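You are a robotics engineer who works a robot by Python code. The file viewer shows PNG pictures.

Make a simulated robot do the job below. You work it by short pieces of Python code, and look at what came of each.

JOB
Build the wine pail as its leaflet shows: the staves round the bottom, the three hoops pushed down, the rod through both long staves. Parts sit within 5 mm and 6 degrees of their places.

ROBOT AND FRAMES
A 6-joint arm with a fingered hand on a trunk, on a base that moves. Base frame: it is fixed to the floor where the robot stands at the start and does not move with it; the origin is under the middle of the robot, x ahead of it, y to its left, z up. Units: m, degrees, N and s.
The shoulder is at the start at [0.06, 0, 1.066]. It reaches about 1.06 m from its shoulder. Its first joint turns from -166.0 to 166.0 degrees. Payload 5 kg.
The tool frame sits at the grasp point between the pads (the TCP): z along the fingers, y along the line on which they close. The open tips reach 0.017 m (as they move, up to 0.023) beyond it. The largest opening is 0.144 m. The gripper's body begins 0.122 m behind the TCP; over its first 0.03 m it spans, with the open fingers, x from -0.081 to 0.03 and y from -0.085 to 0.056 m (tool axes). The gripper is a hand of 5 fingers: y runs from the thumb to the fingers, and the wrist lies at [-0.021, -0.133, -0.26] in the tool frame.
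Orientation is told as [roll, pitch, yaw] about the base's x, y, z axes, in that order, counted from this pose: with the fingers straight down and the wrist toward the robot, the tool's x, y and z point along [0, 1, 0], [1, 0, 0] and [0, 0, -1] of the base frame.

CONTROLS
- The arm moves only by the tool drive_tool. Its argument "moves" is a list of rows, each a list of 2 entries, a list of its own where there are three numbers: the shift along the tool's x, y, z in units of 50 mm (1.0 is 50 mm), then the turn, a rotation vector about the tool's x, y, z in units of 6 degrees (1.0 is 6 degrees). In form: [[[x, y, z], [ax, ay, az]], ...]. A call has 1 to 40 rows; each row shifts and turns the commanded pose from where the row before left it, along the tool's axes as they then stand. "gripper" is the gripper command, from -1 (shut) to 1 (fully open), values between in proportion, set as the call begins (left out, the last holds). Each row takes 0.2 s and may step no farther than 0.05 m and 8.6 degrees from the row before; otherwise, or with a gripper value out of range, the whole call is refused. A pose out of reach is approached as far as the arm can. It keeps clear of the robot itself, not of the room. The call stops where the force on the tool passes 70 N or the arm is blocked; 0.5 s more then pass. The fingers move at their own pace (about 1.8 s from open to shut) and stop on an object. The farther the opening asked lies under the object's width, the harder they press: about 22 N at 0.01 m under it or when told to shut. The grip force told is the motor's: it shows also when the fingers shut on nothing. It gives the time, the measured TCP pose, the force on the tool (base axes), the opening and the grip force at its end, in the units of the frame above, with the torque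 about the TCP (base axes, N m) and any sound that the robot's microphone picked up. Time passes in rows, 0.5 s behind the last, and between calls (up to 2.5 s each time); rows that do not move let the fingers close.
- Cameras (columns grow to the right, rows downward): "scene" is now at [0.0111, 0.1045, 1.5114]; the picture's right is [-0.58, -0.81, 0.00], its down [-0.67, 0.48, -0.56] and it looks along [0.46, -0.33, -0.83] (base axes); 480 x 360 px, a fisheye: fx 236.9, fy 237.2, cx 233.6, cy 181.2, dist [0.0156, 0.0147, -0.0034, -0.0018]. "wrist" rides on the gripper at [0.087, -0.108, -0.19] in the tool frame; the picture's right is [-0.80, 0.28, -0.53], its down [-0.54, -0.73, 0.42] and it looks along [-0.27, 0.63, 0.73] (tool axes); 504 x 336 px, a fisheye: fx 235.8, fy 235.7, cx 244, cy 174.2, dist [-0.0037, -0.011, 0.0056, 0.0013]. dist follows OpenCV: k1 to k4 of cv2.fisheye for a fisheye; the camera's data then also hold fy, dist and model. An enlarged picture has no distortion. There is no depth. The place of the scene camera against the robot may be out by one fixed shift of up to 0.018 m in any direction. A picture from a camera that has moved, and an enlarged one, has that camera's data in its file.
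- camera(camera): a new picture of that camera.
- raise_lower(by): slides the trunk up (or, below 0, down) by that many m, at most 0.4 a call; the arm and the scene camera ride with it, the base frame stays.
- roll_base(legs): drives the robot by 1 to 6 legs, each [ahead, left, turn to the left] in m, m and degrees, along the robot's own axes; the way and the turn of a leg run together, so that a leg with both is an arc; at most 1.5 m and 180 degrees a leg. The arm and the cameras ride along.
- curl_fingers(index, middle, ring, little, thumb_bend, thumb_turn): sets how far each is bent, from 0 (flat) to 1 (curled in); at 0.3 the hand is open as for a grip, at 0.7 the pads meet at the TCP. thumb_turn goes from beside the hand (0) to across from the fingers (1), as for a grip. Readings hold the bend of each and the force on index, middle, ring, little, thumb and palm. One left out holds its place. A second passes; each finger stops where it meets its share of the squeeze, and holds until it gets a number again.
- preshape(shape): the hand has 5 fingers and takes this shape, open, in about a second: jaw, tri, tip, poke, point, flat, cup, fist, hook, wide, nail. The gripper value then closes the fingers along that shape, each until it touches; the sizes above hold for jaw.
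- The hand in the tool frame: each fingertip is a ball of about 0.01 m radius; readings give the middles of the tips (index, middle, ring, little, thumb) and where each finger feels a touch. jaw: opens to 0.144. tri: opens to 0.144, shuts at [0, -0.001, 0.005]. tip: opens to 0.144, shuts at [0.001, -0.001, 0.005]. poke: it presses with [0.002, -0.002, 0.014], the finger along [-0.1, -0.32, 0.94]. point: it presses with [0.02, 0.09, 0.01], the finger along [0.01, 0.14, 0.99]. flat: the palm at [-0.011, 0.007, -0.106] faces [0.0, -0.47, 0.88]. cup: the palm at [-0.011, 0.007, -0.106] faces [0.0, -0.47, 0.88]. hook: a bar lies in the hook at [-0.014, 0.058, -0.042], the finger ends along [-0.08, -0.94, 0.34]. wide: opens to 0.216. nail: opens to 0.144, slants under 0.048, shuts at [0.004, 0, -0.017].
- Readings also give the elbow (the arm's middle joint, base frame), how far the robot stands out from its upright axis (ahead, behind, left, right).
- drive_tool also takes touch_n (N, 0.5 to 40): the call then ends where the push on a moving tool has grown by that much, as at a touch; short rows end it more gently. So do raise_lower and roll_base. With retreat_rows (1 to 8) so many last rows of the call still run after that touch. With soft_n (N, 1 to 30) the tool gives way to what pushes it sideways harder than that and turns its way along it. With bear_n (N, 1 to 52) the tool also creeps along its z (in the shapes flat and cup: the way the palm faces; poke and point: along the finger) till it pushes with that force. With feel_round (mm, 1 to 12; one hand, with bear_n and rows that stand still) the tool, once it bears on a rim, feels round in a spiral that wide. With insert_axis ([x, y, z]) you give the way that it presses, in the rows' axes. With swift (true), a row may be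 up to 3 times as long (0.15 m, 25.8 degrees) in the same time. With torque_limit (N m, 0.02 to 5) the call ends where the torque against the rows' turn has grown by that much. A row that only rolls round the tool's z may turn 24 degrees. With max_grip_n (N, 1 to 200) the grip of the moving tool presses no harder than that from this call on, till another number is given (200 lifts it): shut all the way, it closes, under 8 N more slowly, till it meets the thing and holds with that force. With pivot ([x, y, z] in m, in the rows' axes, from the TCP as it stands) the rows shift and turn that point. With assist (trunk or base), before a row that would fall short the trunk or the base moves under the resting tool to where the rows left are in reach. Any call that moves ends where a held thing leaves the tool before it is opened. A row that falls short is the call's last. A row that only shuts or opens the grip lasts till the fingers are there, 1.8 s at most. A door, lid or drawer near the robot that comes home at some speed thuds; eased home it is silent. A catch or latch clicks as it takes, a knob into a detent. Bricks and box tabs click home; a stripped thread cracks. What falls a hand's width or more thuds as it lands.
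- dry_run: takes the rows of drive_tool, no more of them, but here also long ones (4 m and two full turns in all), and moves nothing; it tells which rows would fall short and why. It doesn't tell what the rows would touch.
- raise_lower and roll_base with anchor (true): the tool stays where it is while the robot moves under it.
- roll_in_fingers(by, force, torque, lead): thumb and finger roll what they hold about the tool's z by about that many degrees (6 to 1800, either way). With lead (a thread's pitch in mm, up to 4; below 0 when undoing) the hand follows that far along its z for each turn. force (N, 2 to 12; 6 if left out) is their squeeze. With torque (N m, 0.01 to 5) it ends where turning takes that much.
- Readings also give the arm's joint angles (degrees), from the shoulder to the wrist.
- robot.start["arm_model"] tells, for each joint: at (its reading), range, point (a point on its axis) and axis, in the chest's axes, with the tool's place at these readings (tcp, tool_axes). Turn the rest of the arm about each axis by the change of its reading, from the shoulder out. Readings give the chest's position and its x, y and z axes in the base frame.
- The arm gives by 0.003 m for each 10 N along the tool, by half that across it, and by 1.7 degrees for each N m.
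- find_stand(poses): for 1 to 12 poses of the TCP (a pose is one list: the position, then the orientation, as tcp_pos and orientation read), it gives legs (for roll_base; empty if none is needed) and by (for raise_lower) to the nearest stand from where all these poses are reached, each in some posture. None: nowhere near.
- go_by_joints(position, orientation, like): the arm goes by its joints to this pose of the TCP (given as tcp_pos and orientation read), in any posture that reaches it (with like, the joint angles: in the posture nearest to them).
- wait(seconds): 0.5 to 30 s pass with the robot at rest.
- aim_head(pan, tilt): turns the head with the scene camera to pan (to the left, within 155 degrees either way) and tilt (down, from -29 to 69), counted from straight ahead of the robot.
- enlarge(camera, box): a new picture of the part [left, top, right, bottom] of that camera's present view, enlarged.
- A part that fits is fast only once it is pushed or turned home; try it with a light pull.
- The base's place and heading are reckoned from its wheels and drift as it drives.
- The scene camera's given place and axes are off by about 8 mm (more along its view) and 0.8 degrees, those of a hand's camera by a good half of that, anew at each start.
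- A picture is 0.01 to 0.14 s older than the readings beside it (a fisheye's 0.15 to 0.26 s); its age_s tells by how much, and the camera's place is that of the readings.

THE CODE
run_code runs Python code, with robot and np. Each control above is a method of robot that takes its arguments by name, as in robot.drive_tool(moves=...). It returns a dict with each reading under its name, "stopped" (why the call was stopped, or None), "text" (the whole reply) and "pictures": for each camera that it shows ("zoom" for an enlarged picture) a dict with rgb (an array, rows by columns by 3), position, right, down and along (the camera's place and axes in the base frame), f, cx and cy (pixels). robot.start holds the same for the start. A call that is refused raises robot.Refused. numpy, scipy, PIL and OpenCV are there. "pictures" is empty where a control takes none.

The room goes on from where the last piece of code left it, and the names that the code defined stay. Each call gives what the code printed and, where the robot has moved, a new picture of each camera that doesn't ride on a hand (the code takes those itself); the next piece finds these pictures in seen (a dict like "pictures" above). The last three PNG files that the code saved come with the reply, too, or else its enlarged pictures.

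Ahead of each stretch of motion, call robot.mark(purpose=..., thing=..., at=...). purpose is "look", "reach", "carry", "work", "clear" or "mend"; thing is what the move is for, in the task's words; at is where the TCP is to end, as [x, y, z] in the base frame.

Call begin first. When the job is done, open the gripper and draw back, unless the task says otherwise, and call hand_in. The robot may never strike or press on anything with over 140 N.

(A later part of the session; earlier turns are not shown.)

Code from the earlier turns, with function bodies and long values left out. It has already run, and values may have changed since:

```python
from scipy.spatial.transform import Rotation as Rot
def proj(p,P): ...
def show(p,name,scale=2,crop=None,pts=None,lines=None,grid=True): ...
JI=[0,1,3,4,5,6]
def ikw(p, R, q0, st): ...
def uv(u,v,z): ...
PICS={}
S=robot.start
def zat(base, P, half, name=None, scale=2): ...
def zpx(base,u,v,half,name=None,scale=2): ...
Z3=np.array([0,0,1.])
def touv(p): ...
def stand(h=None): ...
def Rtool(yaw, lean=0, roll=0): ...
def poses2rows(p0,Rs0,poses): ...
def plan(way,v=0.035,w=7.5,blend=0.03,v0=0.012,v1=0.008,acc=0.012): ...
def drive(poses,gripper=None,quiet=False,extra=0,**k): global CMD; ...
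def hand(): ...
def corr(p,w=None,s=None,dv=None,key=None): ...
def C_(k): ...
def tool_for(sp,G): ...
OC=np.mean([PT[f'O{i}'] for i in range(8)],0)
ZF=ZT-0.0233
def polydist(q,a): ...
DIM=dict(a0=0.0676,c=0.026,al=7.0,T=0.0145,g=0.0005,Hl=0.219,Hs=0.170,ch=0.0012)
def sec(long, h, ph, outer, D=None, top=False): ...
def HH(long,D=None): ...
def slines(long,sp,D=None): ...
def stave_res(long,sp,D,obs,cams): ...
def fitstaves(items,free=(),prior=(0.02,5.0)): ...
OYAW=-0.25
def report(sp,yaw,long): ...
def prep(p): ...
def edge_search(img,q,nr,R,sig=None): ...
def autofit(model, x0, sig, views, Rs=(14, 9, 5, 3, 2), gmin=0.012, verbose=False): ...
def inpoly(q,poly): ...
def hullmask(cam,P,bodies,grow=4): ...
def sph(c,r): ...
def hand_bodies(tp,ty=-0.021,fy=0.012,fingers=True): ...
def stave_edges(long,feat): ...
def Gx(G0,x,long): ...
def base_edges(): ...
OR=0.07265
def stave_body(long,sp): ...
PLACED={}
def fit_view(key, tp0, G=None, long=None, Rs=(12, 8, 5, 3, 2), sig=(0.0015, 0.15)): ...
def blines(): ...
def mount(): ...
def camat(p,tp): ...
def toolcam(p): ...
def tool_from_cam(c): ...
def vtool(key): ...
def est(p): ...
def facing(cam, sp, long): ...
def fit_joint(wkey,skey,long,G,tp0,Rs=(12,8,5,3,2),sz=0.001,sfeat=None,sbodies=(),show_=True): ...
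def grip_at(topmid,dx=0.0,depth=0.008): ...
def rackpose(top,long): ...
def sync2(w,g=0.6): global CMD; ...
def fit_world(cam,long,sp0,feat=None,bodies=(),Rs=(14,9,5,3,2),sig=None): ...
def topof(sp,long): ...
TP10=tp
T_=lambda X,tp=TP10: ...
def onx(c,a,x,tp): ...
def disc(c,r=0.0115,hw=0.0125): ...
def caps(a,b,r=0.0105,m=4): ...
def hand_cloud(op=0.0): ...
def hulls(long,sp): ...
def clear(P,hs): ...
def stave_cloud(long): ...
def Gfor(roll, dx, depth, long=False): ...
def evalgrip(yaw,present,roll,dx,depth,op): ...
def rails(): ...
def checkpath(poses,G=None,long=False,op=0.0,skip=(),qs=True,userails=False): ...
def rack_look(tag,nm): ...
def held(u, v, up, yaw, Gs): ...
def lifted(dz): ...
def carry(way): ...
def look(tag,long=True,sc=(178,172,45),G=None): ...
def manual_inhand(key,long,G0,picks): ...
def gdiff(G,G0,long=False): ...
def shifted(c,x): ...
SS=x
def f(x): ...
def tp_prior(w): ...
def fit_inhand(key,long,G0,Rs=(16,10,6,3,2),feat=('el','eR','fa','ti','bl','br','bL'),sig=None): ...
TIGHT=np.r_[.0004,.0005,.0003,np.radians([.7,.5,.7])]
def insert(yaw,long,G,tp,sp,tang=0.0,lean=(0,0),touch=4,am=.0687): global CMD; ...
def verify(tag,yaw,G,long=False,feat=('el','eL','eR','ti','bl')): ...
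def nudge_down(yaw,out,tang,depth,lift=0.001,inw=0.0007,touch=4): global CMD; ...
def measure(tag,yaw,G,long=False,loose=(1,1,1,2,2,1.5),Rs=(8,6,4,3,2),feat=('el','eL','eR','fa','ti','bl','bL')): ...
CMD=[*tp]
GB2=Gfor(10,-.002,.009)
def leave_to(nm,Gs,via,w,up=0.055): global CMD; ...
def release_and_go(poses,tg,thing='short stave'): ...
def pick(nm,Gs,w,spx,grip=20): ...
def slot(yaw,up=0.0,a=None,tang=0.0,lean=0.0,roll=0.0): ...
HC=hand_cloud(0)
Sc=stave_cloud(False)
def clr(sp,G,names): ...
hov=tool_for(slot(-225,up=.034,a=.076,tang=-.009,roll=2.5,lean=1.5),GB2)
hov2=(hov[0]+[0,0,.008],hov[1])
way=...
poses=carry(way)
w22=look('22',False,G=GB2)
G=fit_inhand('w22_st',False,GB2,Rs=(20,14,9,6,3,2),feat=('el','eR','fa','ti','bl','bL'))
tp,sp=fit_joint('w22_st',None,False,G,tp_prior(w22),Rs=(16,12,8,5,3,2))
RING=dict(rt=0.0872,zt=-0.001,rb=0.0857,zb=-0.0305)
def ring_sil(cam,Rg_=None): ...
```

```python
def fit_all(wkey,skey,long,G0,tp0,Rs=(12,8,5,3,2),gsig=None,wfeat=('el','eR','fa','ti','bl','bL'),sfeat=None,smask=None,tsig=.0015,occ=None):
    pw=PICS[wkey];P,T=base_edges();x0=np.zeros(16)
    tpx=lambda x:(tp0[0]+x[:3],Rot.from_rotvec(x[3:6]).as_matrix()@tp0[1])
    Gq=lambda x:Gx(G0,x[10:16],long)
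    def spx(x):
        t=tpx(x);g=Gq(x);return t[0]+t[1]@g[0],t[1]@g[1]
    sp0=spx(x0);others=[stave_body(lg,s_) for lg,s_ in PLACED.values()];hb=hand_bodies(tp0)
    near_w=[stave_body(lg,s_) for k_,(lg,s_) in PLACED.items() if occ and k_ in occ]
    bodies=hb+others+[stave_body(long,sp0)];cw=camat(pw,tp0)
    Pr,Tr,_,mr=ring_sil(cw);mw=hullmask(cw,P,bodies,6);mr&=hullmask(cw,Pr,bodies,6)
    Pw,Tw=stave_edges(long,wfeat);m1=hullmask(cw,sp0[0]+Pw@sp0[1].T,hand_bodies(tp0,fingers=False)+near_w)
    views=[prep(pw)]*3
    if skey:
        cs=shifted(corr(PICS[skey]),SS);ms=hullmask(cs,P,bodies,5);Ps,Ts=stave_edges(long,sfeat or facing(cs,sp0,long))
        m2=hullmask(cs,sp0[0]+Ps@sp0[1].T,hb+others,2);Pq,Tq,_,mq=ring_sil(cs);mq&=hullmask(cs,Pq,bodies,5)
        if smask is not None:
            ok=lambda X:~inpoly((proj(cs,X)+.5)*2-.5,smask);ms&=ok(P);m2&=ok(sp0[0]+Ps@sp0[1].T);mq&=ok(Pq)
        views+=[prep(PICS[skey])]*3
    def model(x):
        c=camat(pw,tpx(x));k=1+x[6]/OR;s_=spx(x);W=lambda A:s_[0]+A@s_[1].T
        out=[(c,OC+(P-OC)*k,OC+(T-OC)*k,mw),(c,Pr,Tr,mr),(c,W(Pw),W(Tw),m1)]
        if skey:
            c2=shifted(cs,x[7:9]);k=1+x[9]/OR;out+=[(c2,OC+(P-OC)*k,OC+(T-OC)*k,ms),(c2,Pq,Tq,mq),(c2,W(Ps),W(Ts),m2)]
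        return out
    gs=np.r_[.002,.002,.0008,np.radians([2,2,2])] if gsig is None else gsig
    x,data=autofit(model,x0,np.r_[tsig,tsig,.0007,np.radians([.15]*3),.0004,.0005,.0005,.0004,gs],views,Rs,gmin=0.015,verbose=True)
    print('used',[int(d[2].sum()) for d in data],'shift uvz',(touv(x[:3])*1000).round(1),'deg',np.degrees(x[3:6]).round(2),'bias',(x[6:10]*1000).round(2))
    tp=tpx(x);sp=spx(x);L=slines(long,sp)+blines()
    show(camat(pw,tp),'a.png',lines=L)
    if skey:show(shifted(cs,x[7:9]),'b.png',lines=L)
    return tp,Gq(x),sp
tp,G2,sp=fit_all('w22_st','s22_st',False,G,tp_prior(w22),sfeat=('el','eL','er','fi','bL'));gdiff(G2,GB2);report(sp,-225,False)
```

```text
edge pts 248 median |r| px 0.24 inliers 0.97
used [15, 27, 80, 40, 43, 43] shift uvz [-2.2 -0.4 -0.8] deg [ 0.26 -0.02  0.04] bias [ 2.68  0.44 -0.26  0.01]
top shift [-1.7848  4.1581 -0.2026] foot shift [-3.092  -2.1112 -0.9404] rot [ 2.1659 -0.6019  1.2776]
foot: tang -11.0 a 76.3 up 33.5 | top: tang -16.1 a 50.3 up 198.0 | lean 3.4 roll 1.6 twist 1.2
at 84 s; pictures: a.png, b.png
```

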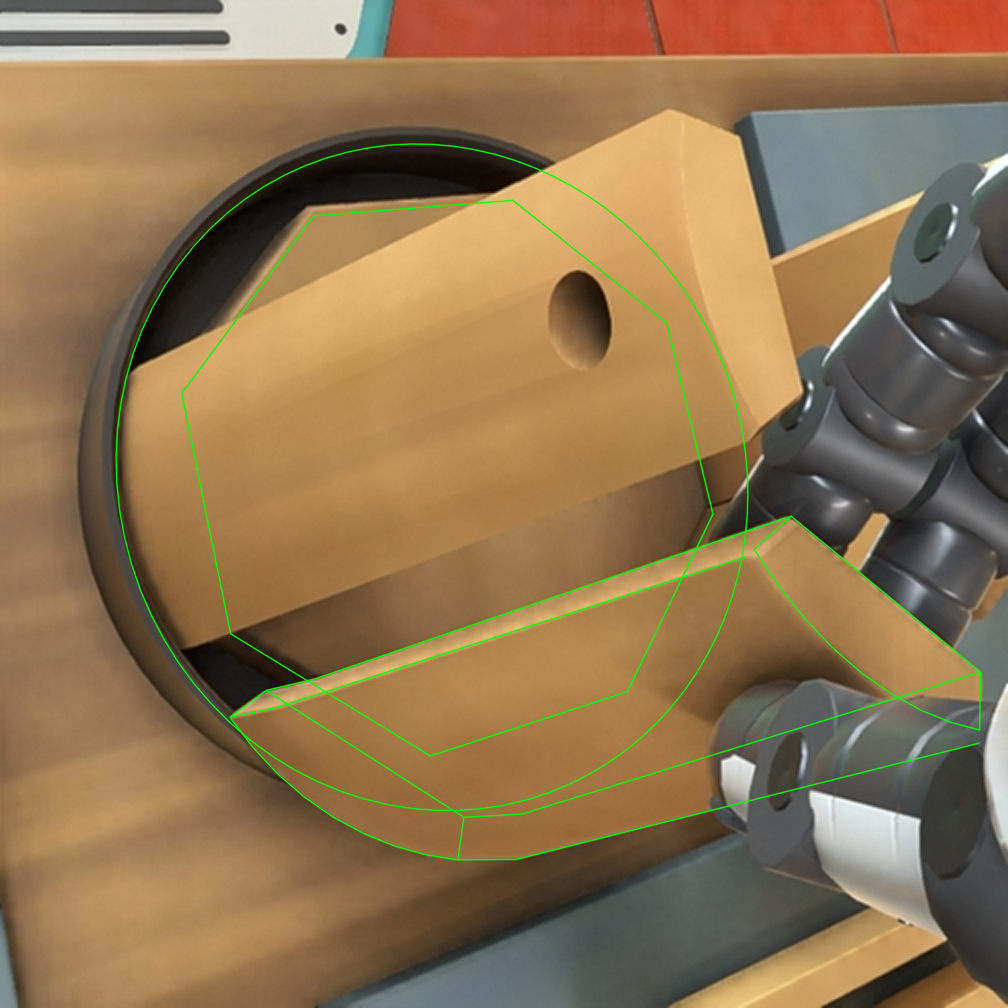

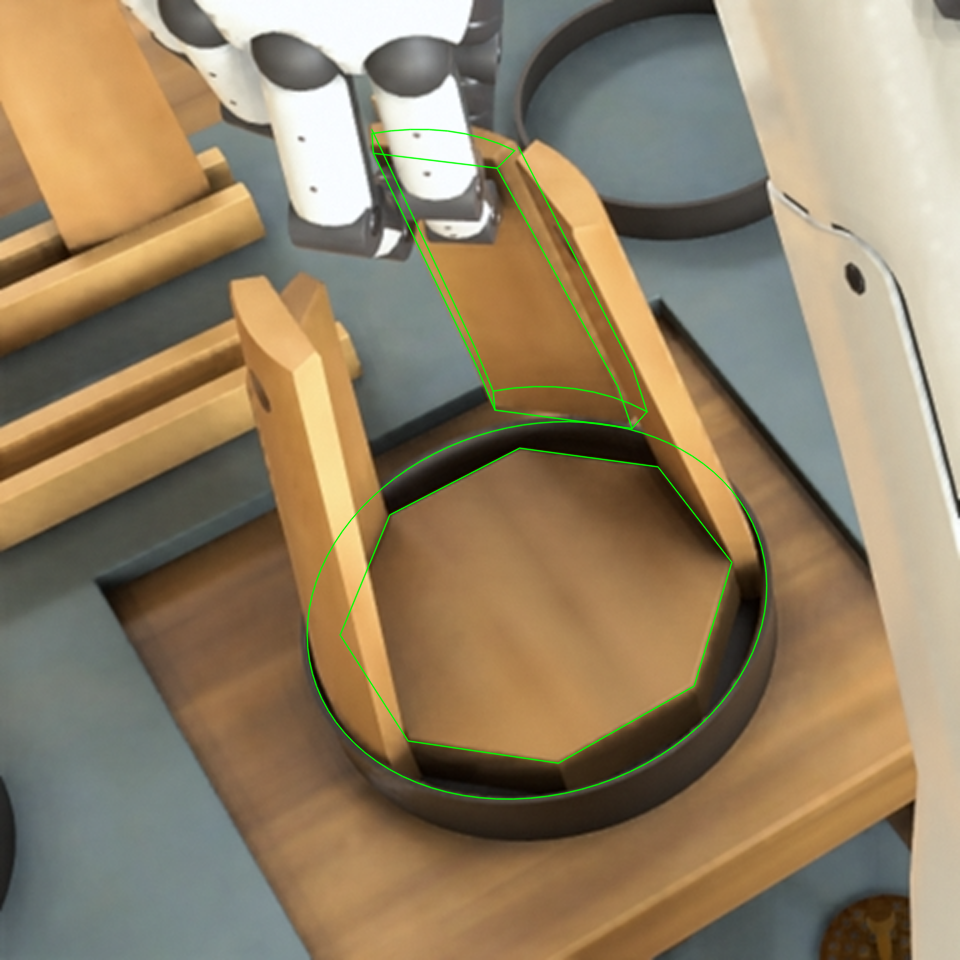

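```python
PICS['s22_f']=zpx(PICS['s22'],184,155,22,'c.png')
tpw,Gw,spw=fit_all('w22_st',None,False,G,tp_prior(w22),Rs=(8,5,3,2));gdiff(Gw,GB2);report(spw,-225,False)
show(shifted(corr(PICS['s22_f']),SS),'b.png',lines=slines(False,spw)+blines())
```

```text
edge pts 123 median |r| px 0.25 inliers 0.99
used [14, 30, 79] shift uvz [ 0.1  0.9 -0.2] deg [ 0.02 -0.04  0.01] bias [ 0.  0. -0.  0.]
top shift [-1.8127  4.1345 -0.2735] foot shift [-3.0297 -2.1242 -1.0091] rot [ 2.1621 -0.5839  1.3912]
foot: tang -13.1 a 77.6 up 34.2 | top: tang -18.6 a 51.0 up 198.6 | lean 3.6 roll 1.7 twist 1.3
at 84 s; pictures: c.png, a.png, b.png
```

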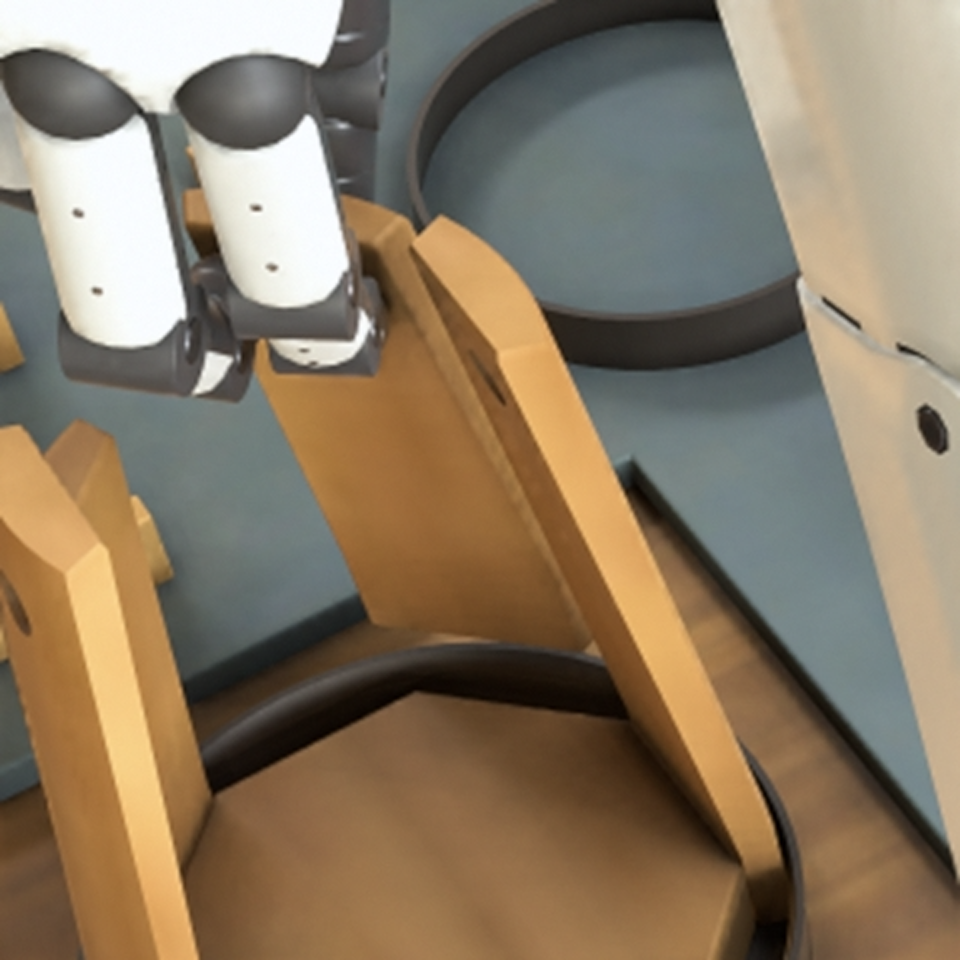

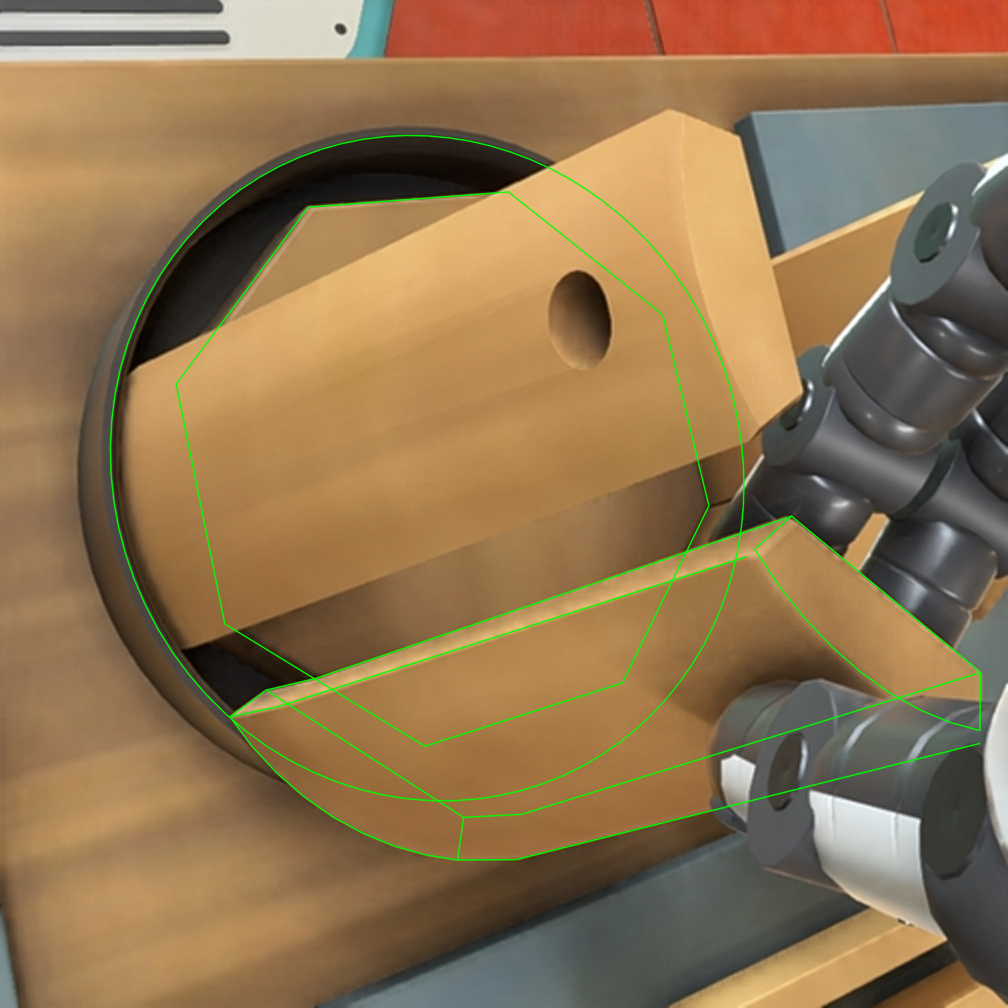

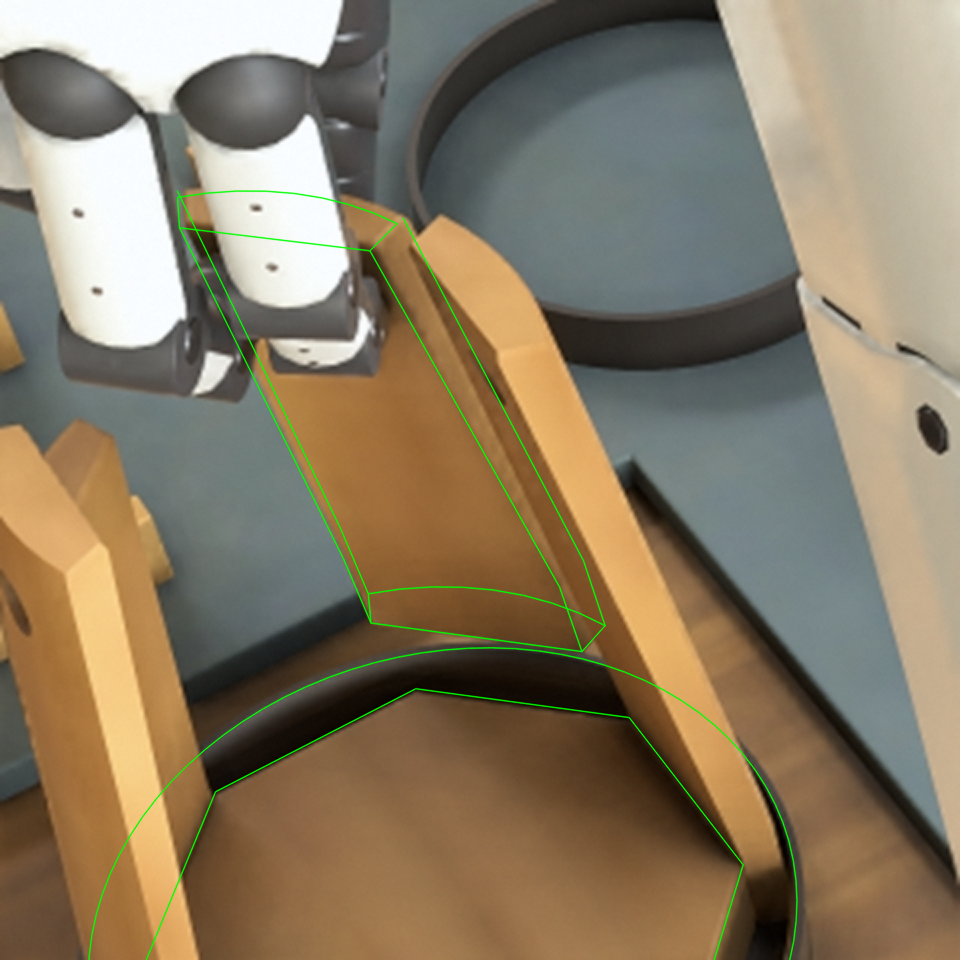

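```python
def fit_placed(yaw,cams,feats,extra_bodies=(),Rs=(12,8,5,3,2),start=None):
    long,sp0=PLACED[yaw]
    if start is not None:sp0=start
    oth=[stave_body(*v) for k,v in PLACED.items() if k!=yaw]
    E=[]
    for c,ft,occ in zip(cams,feats,extra_bodies):
        P,T=stave_edges(long,ft);E.append((P,T,hullmask(c,sp0[0]+P@sp0[1].T,occ,2)))
    piv=np.array([0,0,-0.015])
    def spx(x):
        R=sp0[1]@Rot.from_rotvec(x[3:]).as_matrix();return sp0[0]+sp0[1]@(piv+x[:3])-R@piv,R
    def model(x):
        s_=spx(x);return [(c,s_[0]+P@s_[1].T,s_[0]+T@s_[1].T,m) for c,(P,T,m) in zip(cams,E)]
    x,_=autofit(model,np.zeros(6),np.r_[.001,.0004,.0004,np.radians([1.5,.5,1])],[prep(c) for c in cams],Rs,verbose=True)
    s_=spx(x);report(s_,yaw,long);return s_
cw=camat(PICS['w22_st'],tpw);cs=shifted(corr(PICS['s22_st']),SS)
s90=fit_placed(90,[cw,cs],[('eL','eR','ti','bl','br','ta'),('el','eL','ti','bl','br')],[hand_bodies(tpw),[]],start=slot(90,lean=1.2))
sm90=fit_placed(-90,[cs],[('er','eR','ti','bl','br','ta')],[[]],start=slot(-90,lean=0.6))
show(cw,'a.png',lines=slines(True,s90));show(cs,'b.png',lines=slines(True,s90)+slines(True,sm90)+slines(*PLACED[-135]))
```

```text
edge pts 137 median |r| px 0.26 inliers 0.91
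foot: tang 0.2 a 69.6 up 0.0 | top: tang 0.3 a 40.8 up 213.1 | lean 1.9 roll -0.0 twist -0.2
edge pts 76 median |r| px 0.25 inliers 0.99
foot: tang 0.3 a 68.2 up 0.0 | top: tang -2.4 a 44.5 up 213.8 | lean 0.5 roll 0.7 twist -0.1
at 84 s; pictures: a.png, b.png
```

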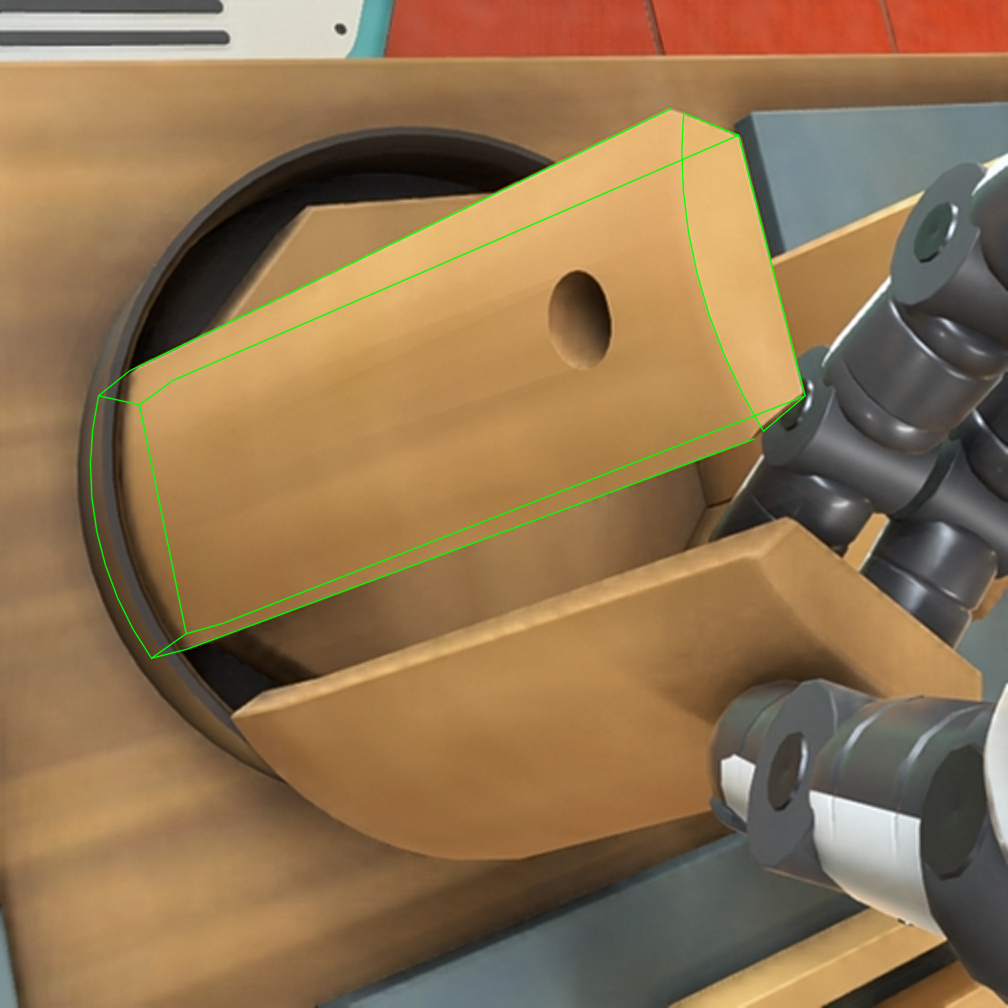

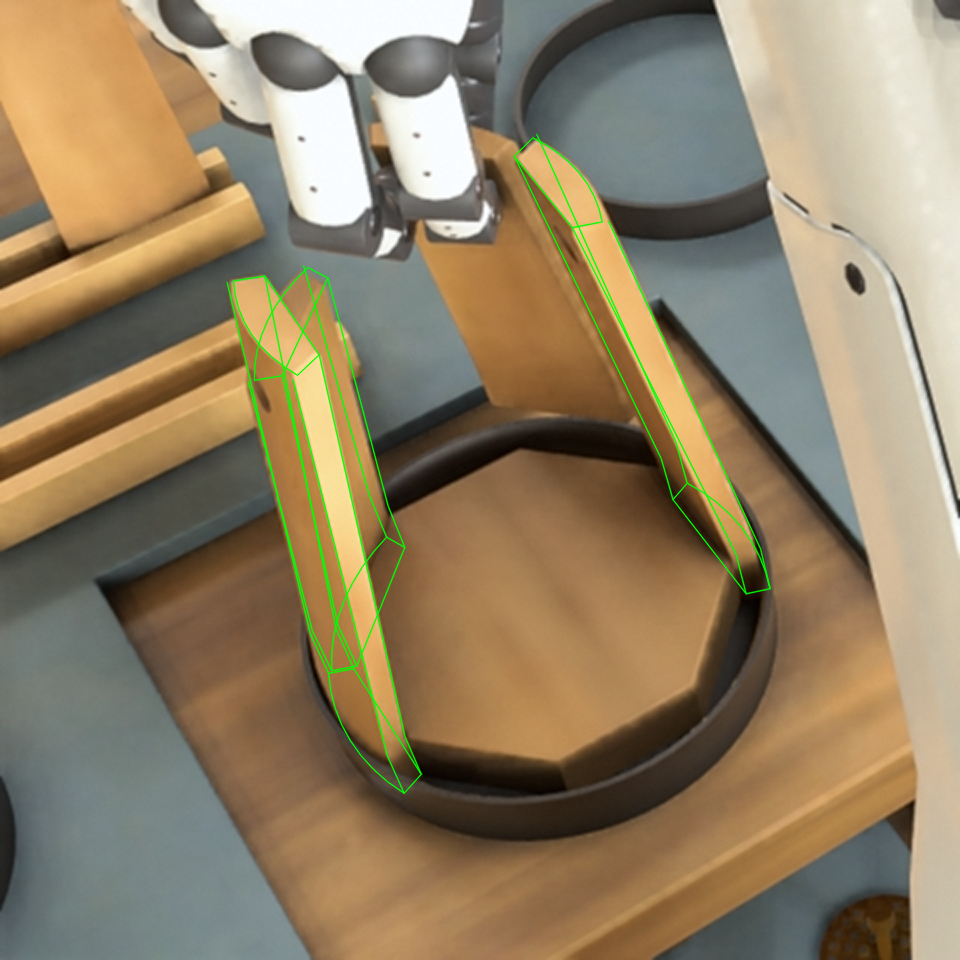

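```python
PLACED[90]=(True,s90);PLACED[-90]=(True,slot(-90,tang=0.0003,a=.068,lean=0.5))
G=(Gw[0]+np.array([0.0003,-0.0003,0]),Gw[1]);HC=hand_cloud(0.0012)
cand=[dict(up=.034,a=.0776,tang=-.013,roll=1.7,lean=3.6),dict(up=.029,a=.0695,tang=-.0005,roll=3,lean=1.8),dict(up=.029,a=.0695,tang=-.0005,roll=3.5,lean=1.5),dict(up=.02,a=.069,tang=-.0003,roll=2.8,lean=1.2),dict(up=.01,a=.0688,tang=0,roll=2,lean=.8),dict(up=0,a=.0685,tang=0,roll=1.2,lean=0.3),dict(up=0,a=.0685,tang=0,roll=0.6,lean=0)]
q=np.array(S['joint angles'])
for kw in cand:
    q,e=ikw(*tool_for(slot(-225,**kw),G),q,stand());print(kw,clr(slot(-225,**kw),G,[90,-90,-135]),q[JI].round(1),round(e,4))
```

```text
{'up': 0.034, 'a': 0.0776, 'tang': -0.013, 'roll': 1.7, 'lean': 3.6} {'idx': 5.0, 'mid': 12.4, 'ring': 25.6, 'held': 15.2} [ 12.6  25.7  87.6 -15.  108.3 168.7] 0.0
{'up': 0.029, 'a': 0.0695, 'tang': -0.0005, 'roll': 3, 'lean': 1.8} {'idx': 1.1, 'mid': 15.6, 'ring': 23.6, 'held': 2.0} [ 13.1  26.6  87.4 -16.5 110.5 167.7] 0.0
{'up': 0.029, 'a': 0.0695, 'tang': -0.0005, 'roll': 3.5, 'lean': 1.5} {'idx': 1.4, 'mid': 15.1, 'ring': 25.2, 'held': 2.1} [ 12.9  27.2  86.5 -17.1 111.4 167.8] 0.0
{'up': 0.02, 'a': 0.069, 'tang': -0.0003, 'roll': 2.8, 'lean': 1.2} {'idx': 1.0, 'mid': 17.9, 'ring': 22.3, 'held': 1.8} [ 13.5  27.5  87.5 -15.9 110.  167.3] 0.0
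{'up': 0.01, 'a': 0.0688, 'tang': 0, 'roll': 2, 'lean': 0.8} {'idx': -0.1, 'mid': 21.5, 'ring': 23.2, 'held': 1.6} [ 14.2  28.   88.3 -14.7 108.6 166.6] 0.0
{'up': 0, 'a': 0.0685, 'tang': 0, 'roll': 1.2, 'lean': 0.3} {'idx': -1.0, 'mid': 22.3, 'ring': 22.7, 'held': 1.6} [ 14.8  28.7  88.9 -13.6 107.4 165.8] 0.0
{'up': 0, 'a': 0.0685, 'tang': 0, 'roll': 0.6, 'lean': 0} {'idx': -2.9, 'mid': 20.7, 'ring': 25.2, 'held': 1.2} [ 15.3  28.7  89.  -13.3 107.6 164.9] 0.0
at 84 s; pictures: none, as the robot has not moved
```

```python
CMD=[*tpw]
kw=dict(a=.0692,tang=-.0005,roll=3,lean=1.8)
m0=tool_for(slot(-225,up=.033,**kw),G);m1=tool_for(slot(-225,up=.0265,**kw),G)
poses=plan([tuple(CMD),m0],v=0.007,v0=0.004,v1=0.003,acc=0.003,w=1.5)+[((m0[0]+2*m1[0])/3,m1[1]),m1]
r=drive(poses,extra=1)
def measure(tag,yaw,G,long=False,loose=(1,1,1,2,2,1.5),Rs=(10,7,4,3,2),feat=('el','eR','fa','ti','bl','bL'),occ=None,sc=(184,165,30)):
    w=look(tag,long,G=G,sc=sc)
    tp,G2,sp=fit_all('w'+tag+'_st',None,long,G,tp_prior(w),Rs=Rs,gsig=TIGHT*loose,wfeat=feat,occ=occ);gdiff(G2,G,long)
    report(sp,yaw,long);print('tool - cmd',(touv(tp[0]-CMD[0])*1000).round(1))
    show(shifted(corr(PICS['s'+tag+'_st']),SS),'b.png',lines=slines(long,sp))
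    PICS['w'+tag+'_f']=zat(w,sp[0]+Rtool(yaw)@[0.008,-0.005,0],30,'c.png')
    return w,G2,tp,sp
w23,G2,tp,sp=measure('23',-225,G)
```

```text
{'stopped': None, 'clock': 84.9, 'tcp_pos': [0.6304, -0.4094, 1.0092], 'orientation': [-6.3, 6.8, 125.5], 'contact_force': [0.2, 0.3, -0.2], 'wrist_torque': [0.04, 0.05, 0.0], 'gripper_width': 0.0111, 'finger_force': 20.2, 'joint angles': [13.2, 26.5, 0.0, 87.5, -16.6, 110.3, 167.9], 'chest position': [0.0946, -0.2424, 1.118]}
   touch : [[0.013, 0.0059, 0.0053], [-0.0138, 0.0054, 0.0051], None, None, [-0.0002, -0.0088, 0.0038]]
   joints allow a turn about the tool's z of : [0.0, -200.0]
rows 6 uvz [ 0.6979 -0.2792  1.0092] err mm [-0.2358  0.6418  0.215 ] deg [-0.2504 -0.0835  0.2354]
edge pts 126 median |r| px 0.24 inliers 0.99
used [12, 37, 77] shift uvz [0.6 0.9 0.4] deg [ 0.03 -0.01 -0.  ] bias [ 0.05  0.   -0.    0.  ]
top shift [-0.4672  0.2489 -0.1449] foot shift [-0.4573  0.172  -0.1525] rot [0.0266 0.0032 0.0027]
foot: tang -1.4 a 69.5 up 27.1 | top: tang -10.3 a 47.7 up 192.0 | lean 1.9 roll 3.1 twist -0.1
tool - cmd [0.6 0.4 0.4]
at 85 s; pictures: scene, a.png, b.png, c.png
```

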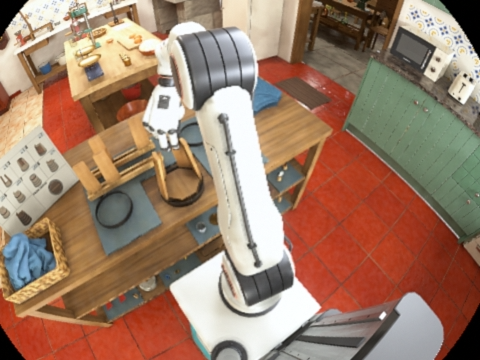

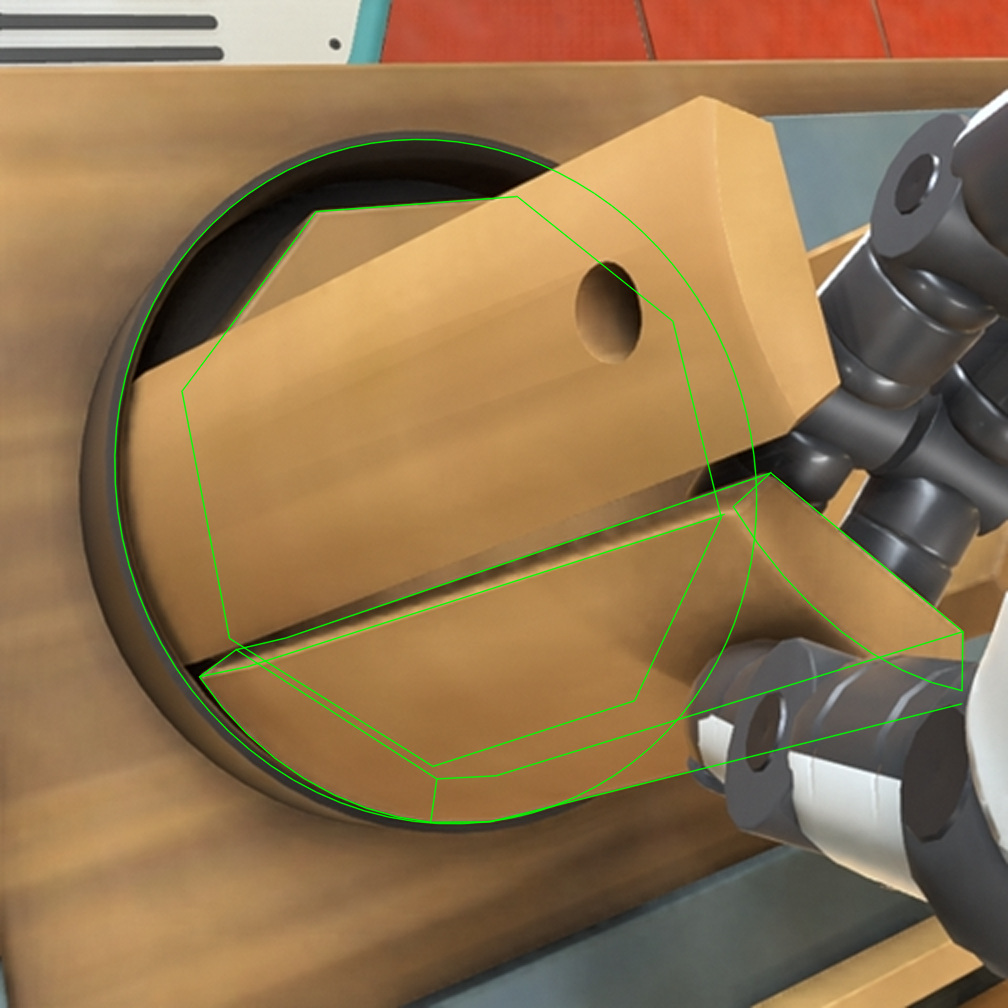

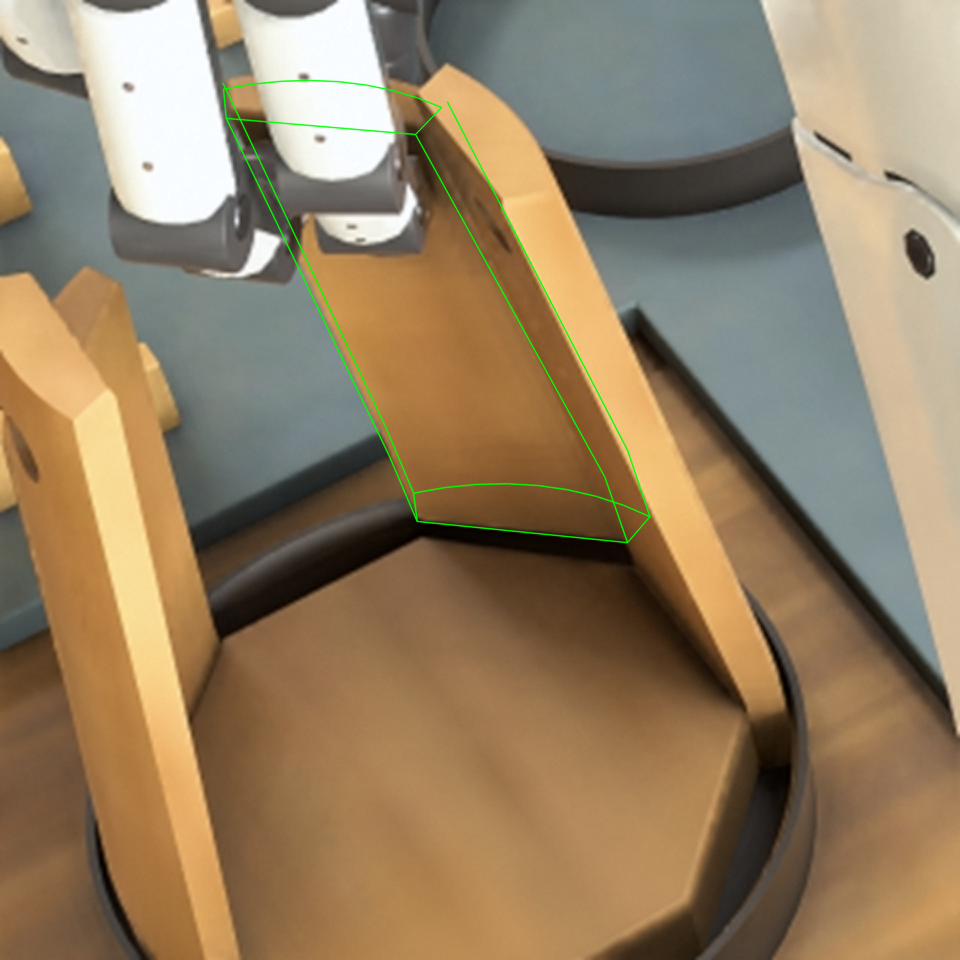

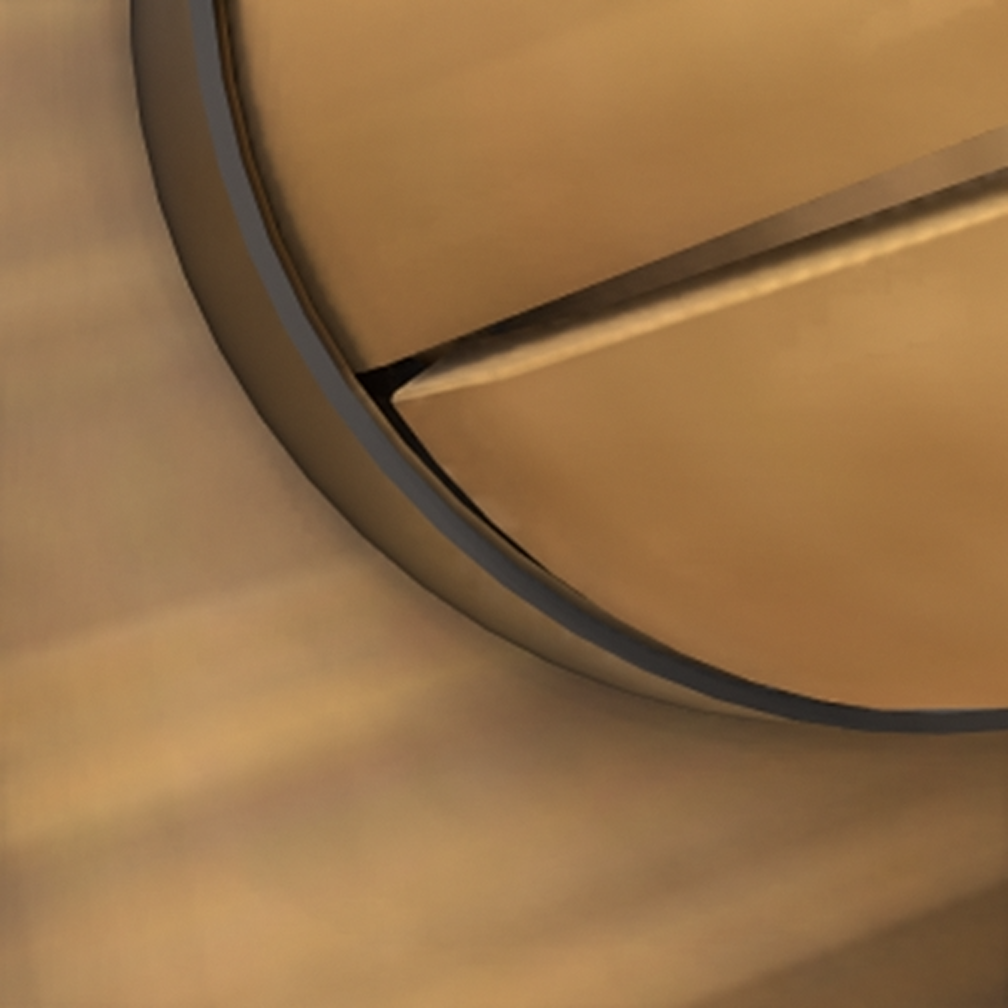

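```python
def sink(yaw,G,tp,seq,touch=4):
    global CMD
    CMD=[tp[0].copy(),tp[1].copy()]
    poses=[tool_for(slot(yaw,up=u_,a=a_,tang=t_,roll=r_,lean=l_),G) for u_,a_,t_,r_,l_ in seq]
    r=drive(poses,touch_n=touch);hand();return r
G=G2
r=sink(-225,G,tp,[(.0262,.069,-.0005,3,1.8),(.0245,.0689,-.0003,3,1.8),(.022,.0689,-.0003,3,1.8),(.0185,.0689,-.0002,2.9,1.7),(.014,.0688,0,2.5,1.3),(.009,.0686,.0002,2,.8),(.004,.0684,.0004,1.4,.4),(.001,.0683,.0005,1.0,.2),(-.001,.0683,.0005,.9,.1),(-.003,.0683,.0005,.9,.1),(-.005,.0683,.0005,.9,.1)])
w24,G3,tp,sp=measure('24',-225,G,feat=('el','eR','ti','bl'),loose=(1.5,2,3,2,2,1.5))
```

```text
{'stopped': "stopped in row 11: the force on the tool changed by as much as was asked; the commanded pose now lies on the row's line, as far along as the tool got", 'clock': 87.8, 'tcp_pos': [0.6262, -0.4168, 0.9809], 'orientation': [-8.6, 5.0, 124.7], 'contact_force': [-0.2, 0.6, 1.1], 'wrist_torque': [0.04, 0.0, -0.01], 'gripper_width': 0.0112, 'finger_force': 20.0, 'joint angles': [15.4, 28.5, 0.0, 89.4, -13.2, 107.1, 165.5], 'chest position': [0.0945, -0.2424, 1.118]}
   touch : [[0.0121, 0.0064, 0.005], [-0.0133, 0.0061, 0.0048], None, None, [-0.0004, -0.0092, 0.0043]]
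   joints allow a turn about the tool's z of : [10.0, -360.0]
   stopped in row 11 : the force on the tool changed by as much as was asked; the commanded pose now lies on the row's line, as far along as the tool got
rows 11 uvz [ 0.6952 -0.2872  0.9809] err mm [0. 0. 0.] deg [0. 0. 0.]
{'shape': 'tri', 'bend': [0.69, 0.69, 1.0, 1.0, 0.67, 1.0], 'finger forces': [8.7, 9.5, 0.0, 0.0, 18.0, 0.0], 'fingertips': [[0.0123, 0.0138, 0.006], [-0.0134, 0.0136, 0.0046], [-0.0363, -0.0062, -0.0932], [-0.052, -0.0067, -0.1005], [-0.0002, -0.0164, 0.0038]], 'gripper_width': 0.0112, 'finger_force': 20.0}
edge pts 110 median |r| px 0.21 inliers 0.95
used [15, 41, 54] shift uvz [0.9 0.8 0.3] deg [ 0.01 -0.    0.  ] bias [ 0.18 -0.    0.   -0.  ]
top shift [0.0108 0.0443 0.1256] foot shift [-0.5994 -0.0145  0.1187] rot [ 0.0243  0.0038 -2.1934]
foot: tang -1.1 a 68.6 up -2.1 | top: tang -3.0 a 51.7 up 163.6 | lean 0.2 roll 0.8 twist -1.9
tool - cmd [ 1.3  0.2 -0. ]
at 88 s; pictures: scene, a.png, b.png, c.png
```

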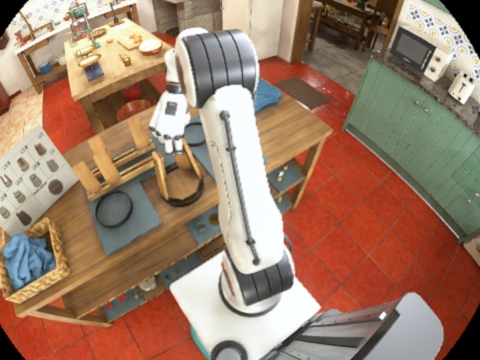

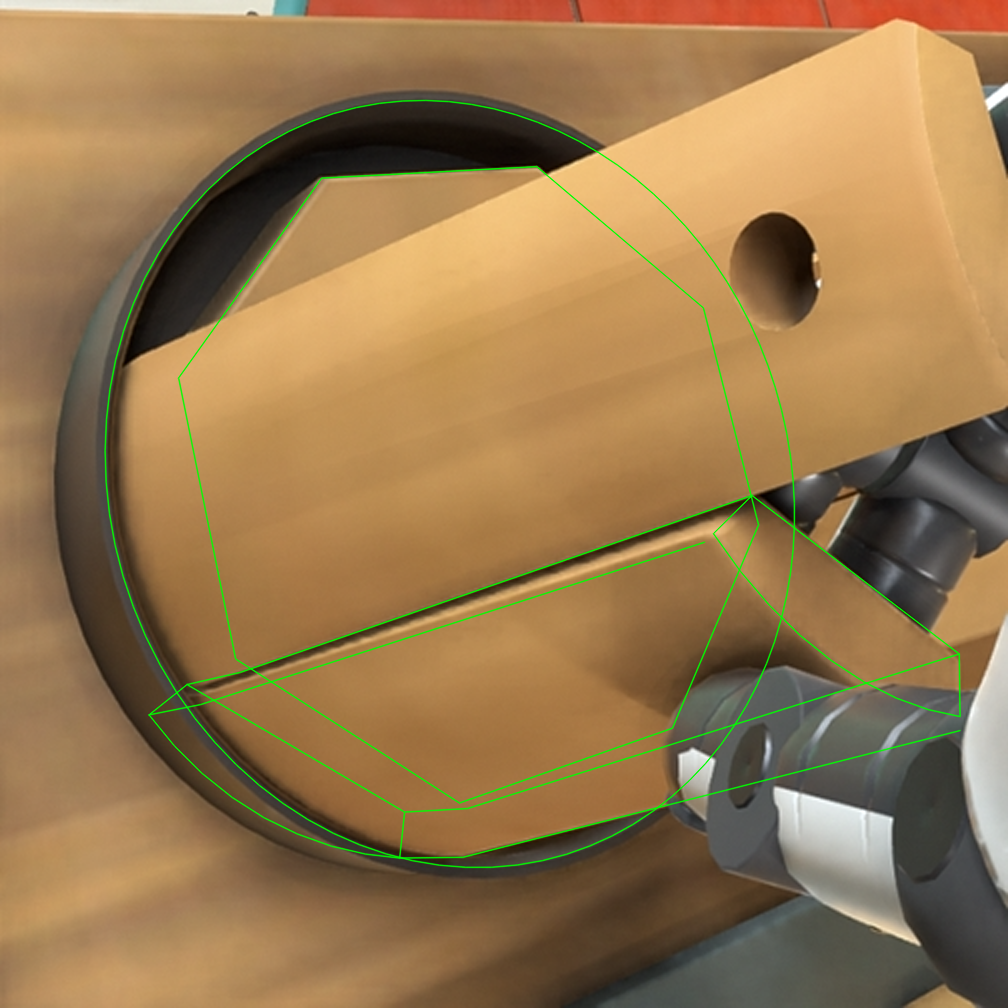

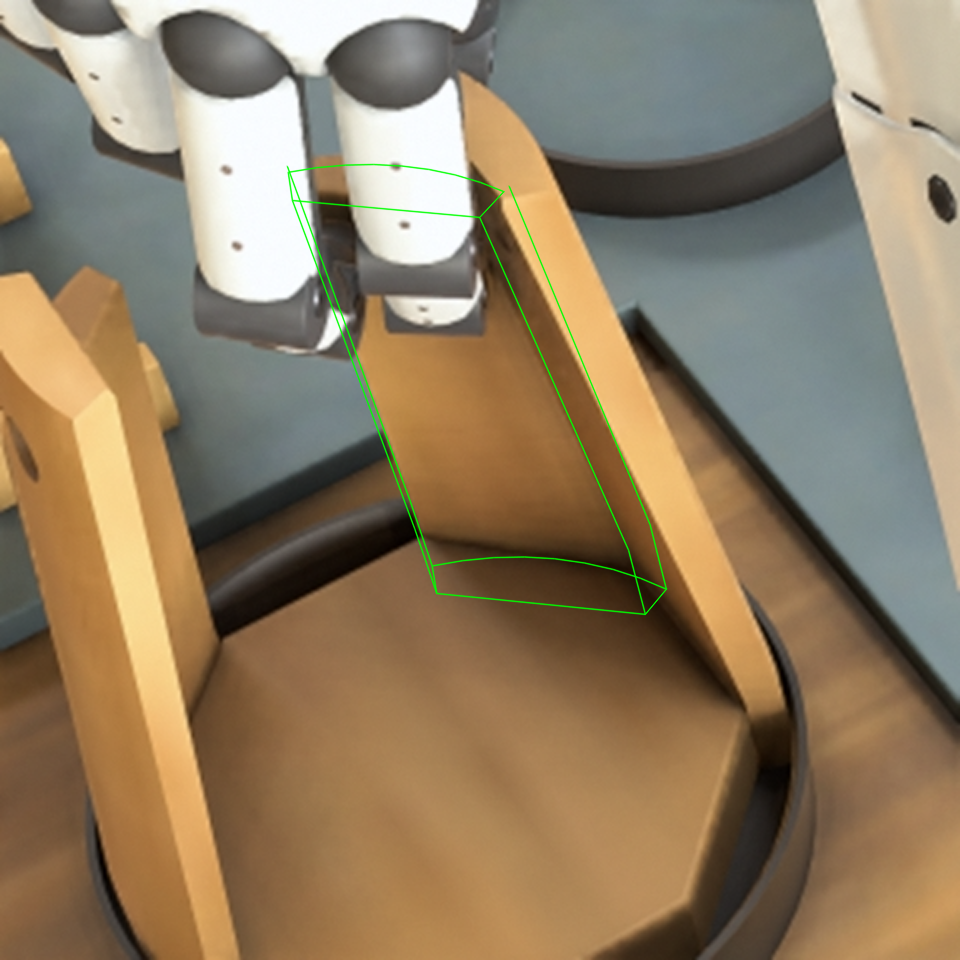

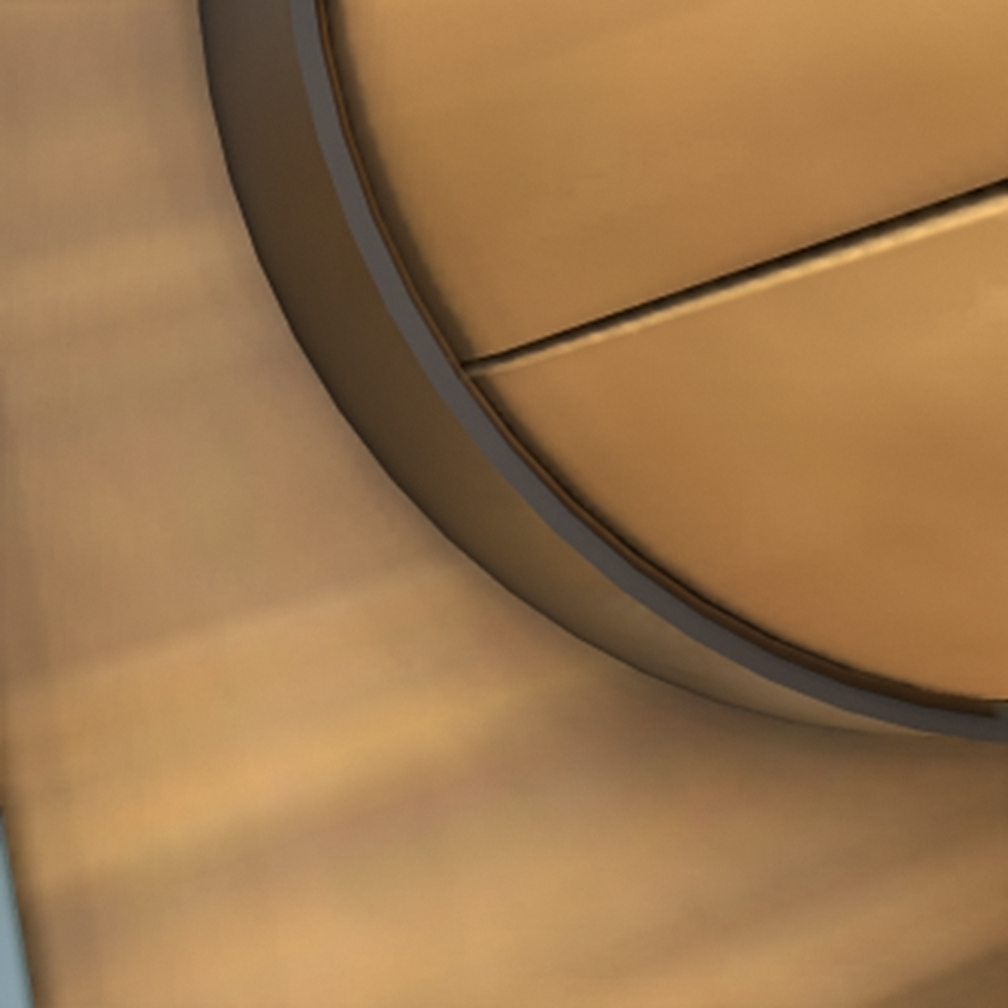

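```python
PLACED[-225]=(False,slot(-225,tang=-0.0005,a=.0684,lean=0.2,roll=0.2))
HC=hand_cloud(0.001)
for roll,dx,dep in[(6,0,.008),(8,0,.008),(10,0,.008),(10,-.001,.008),(12,-.001,.008)]:
    Gs=Gfor(roll,dx,dep);print(roll,dx,dep,[clr(slot(-180,**kw),Gs,[90,-90,-135,-225]) for kw in(dict(),dict(up=.015,a=.0688),dict(up=.028,a=.069))])
GM=Gfor(9,-.0005,.008)
poses,tg=leave_to('F2',GM,[(uv(.735,-.26,1.065),Rtool(-195,5,9)),(uv(.78,-.18,1.065),Rtool(-120,6,9)),(uv(.82,-.09,1.06),Rtool(-50,6,9))],w24,up=0.06)
```

```text
6 0 0.008 [{'idx': 4.0, 'mid': 3.2, 'ring': 0.9, 'held': -0.5}, {'idx': 1.9, 'mid': 2.2, 'ring': -0.7, 'held': -0.1}, {'idx': 6.0, 'mid': 8.6, 'ring': 10.1, 'held': -0.1}]
8 0 0.008 [{'idx': 3.4, 'mid': 3.1, 'ring': 2.5, 'held': -0.5}, {'idx': 2.2, 'mid': 2.0, 'ring': 0.6, 'held': -0.1}, {'idx': 5.4, 'mid': 8.6, 'ring': 11.4, 'held': -0.1}]
10 0 0.008 [{'idx': 3.2, 'mid': 3.0, 'ring': 3.8, 'held': -0.5}, {'idx': 2.5, 'mid': 1.8, 'ring': 2.0, 'held': -0.1}, {'idx': 4.8, 'mid': 8.3, 'ring': 12.7, 'held': -0.1}]
10 -0.001 0.008 [{'idx': 3.9, 'mid': 2.3, 'ring': 2.9, 'held': -0.5}, {'idx': 3.4, 'mid': 1.1, 'ring': 1.1, 'held': -0.1}, {'idx': 5.4, 'mid': 7.6, 'ring': 11.7, 'held': -0.1}]
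12 -0.001 0.008 [{'idx': 3.7, 'mid': 2.3, 'ring': 4.1, 'held': -0.5}, {'idx': 3.7, 'mid': 0.9, 'ring': 2.6, 'held': -0.1}, {'idx': 6.0, 'mid': 7.2, 'ring': 13.1, 'held': -0.1}]
35 rows; clear mm {('hand', 'F2'): (14.7, 34), ('hand', -90): (20.2, 2), ('hand', 90): (-1.8, 2), ('hand', -135): (24.1, 2), ('hand', -225): (5.0, 1)}
q min [-22.  26.  60. -69.  52.  17.   0.] max [ 15.  40.  89. -14. 148. 165.   0.] step [2. 2. 5. 7. 6. 9. 0.] min|j6| 52.0
at 88 s; pictures: none, as the robot has not moved
```

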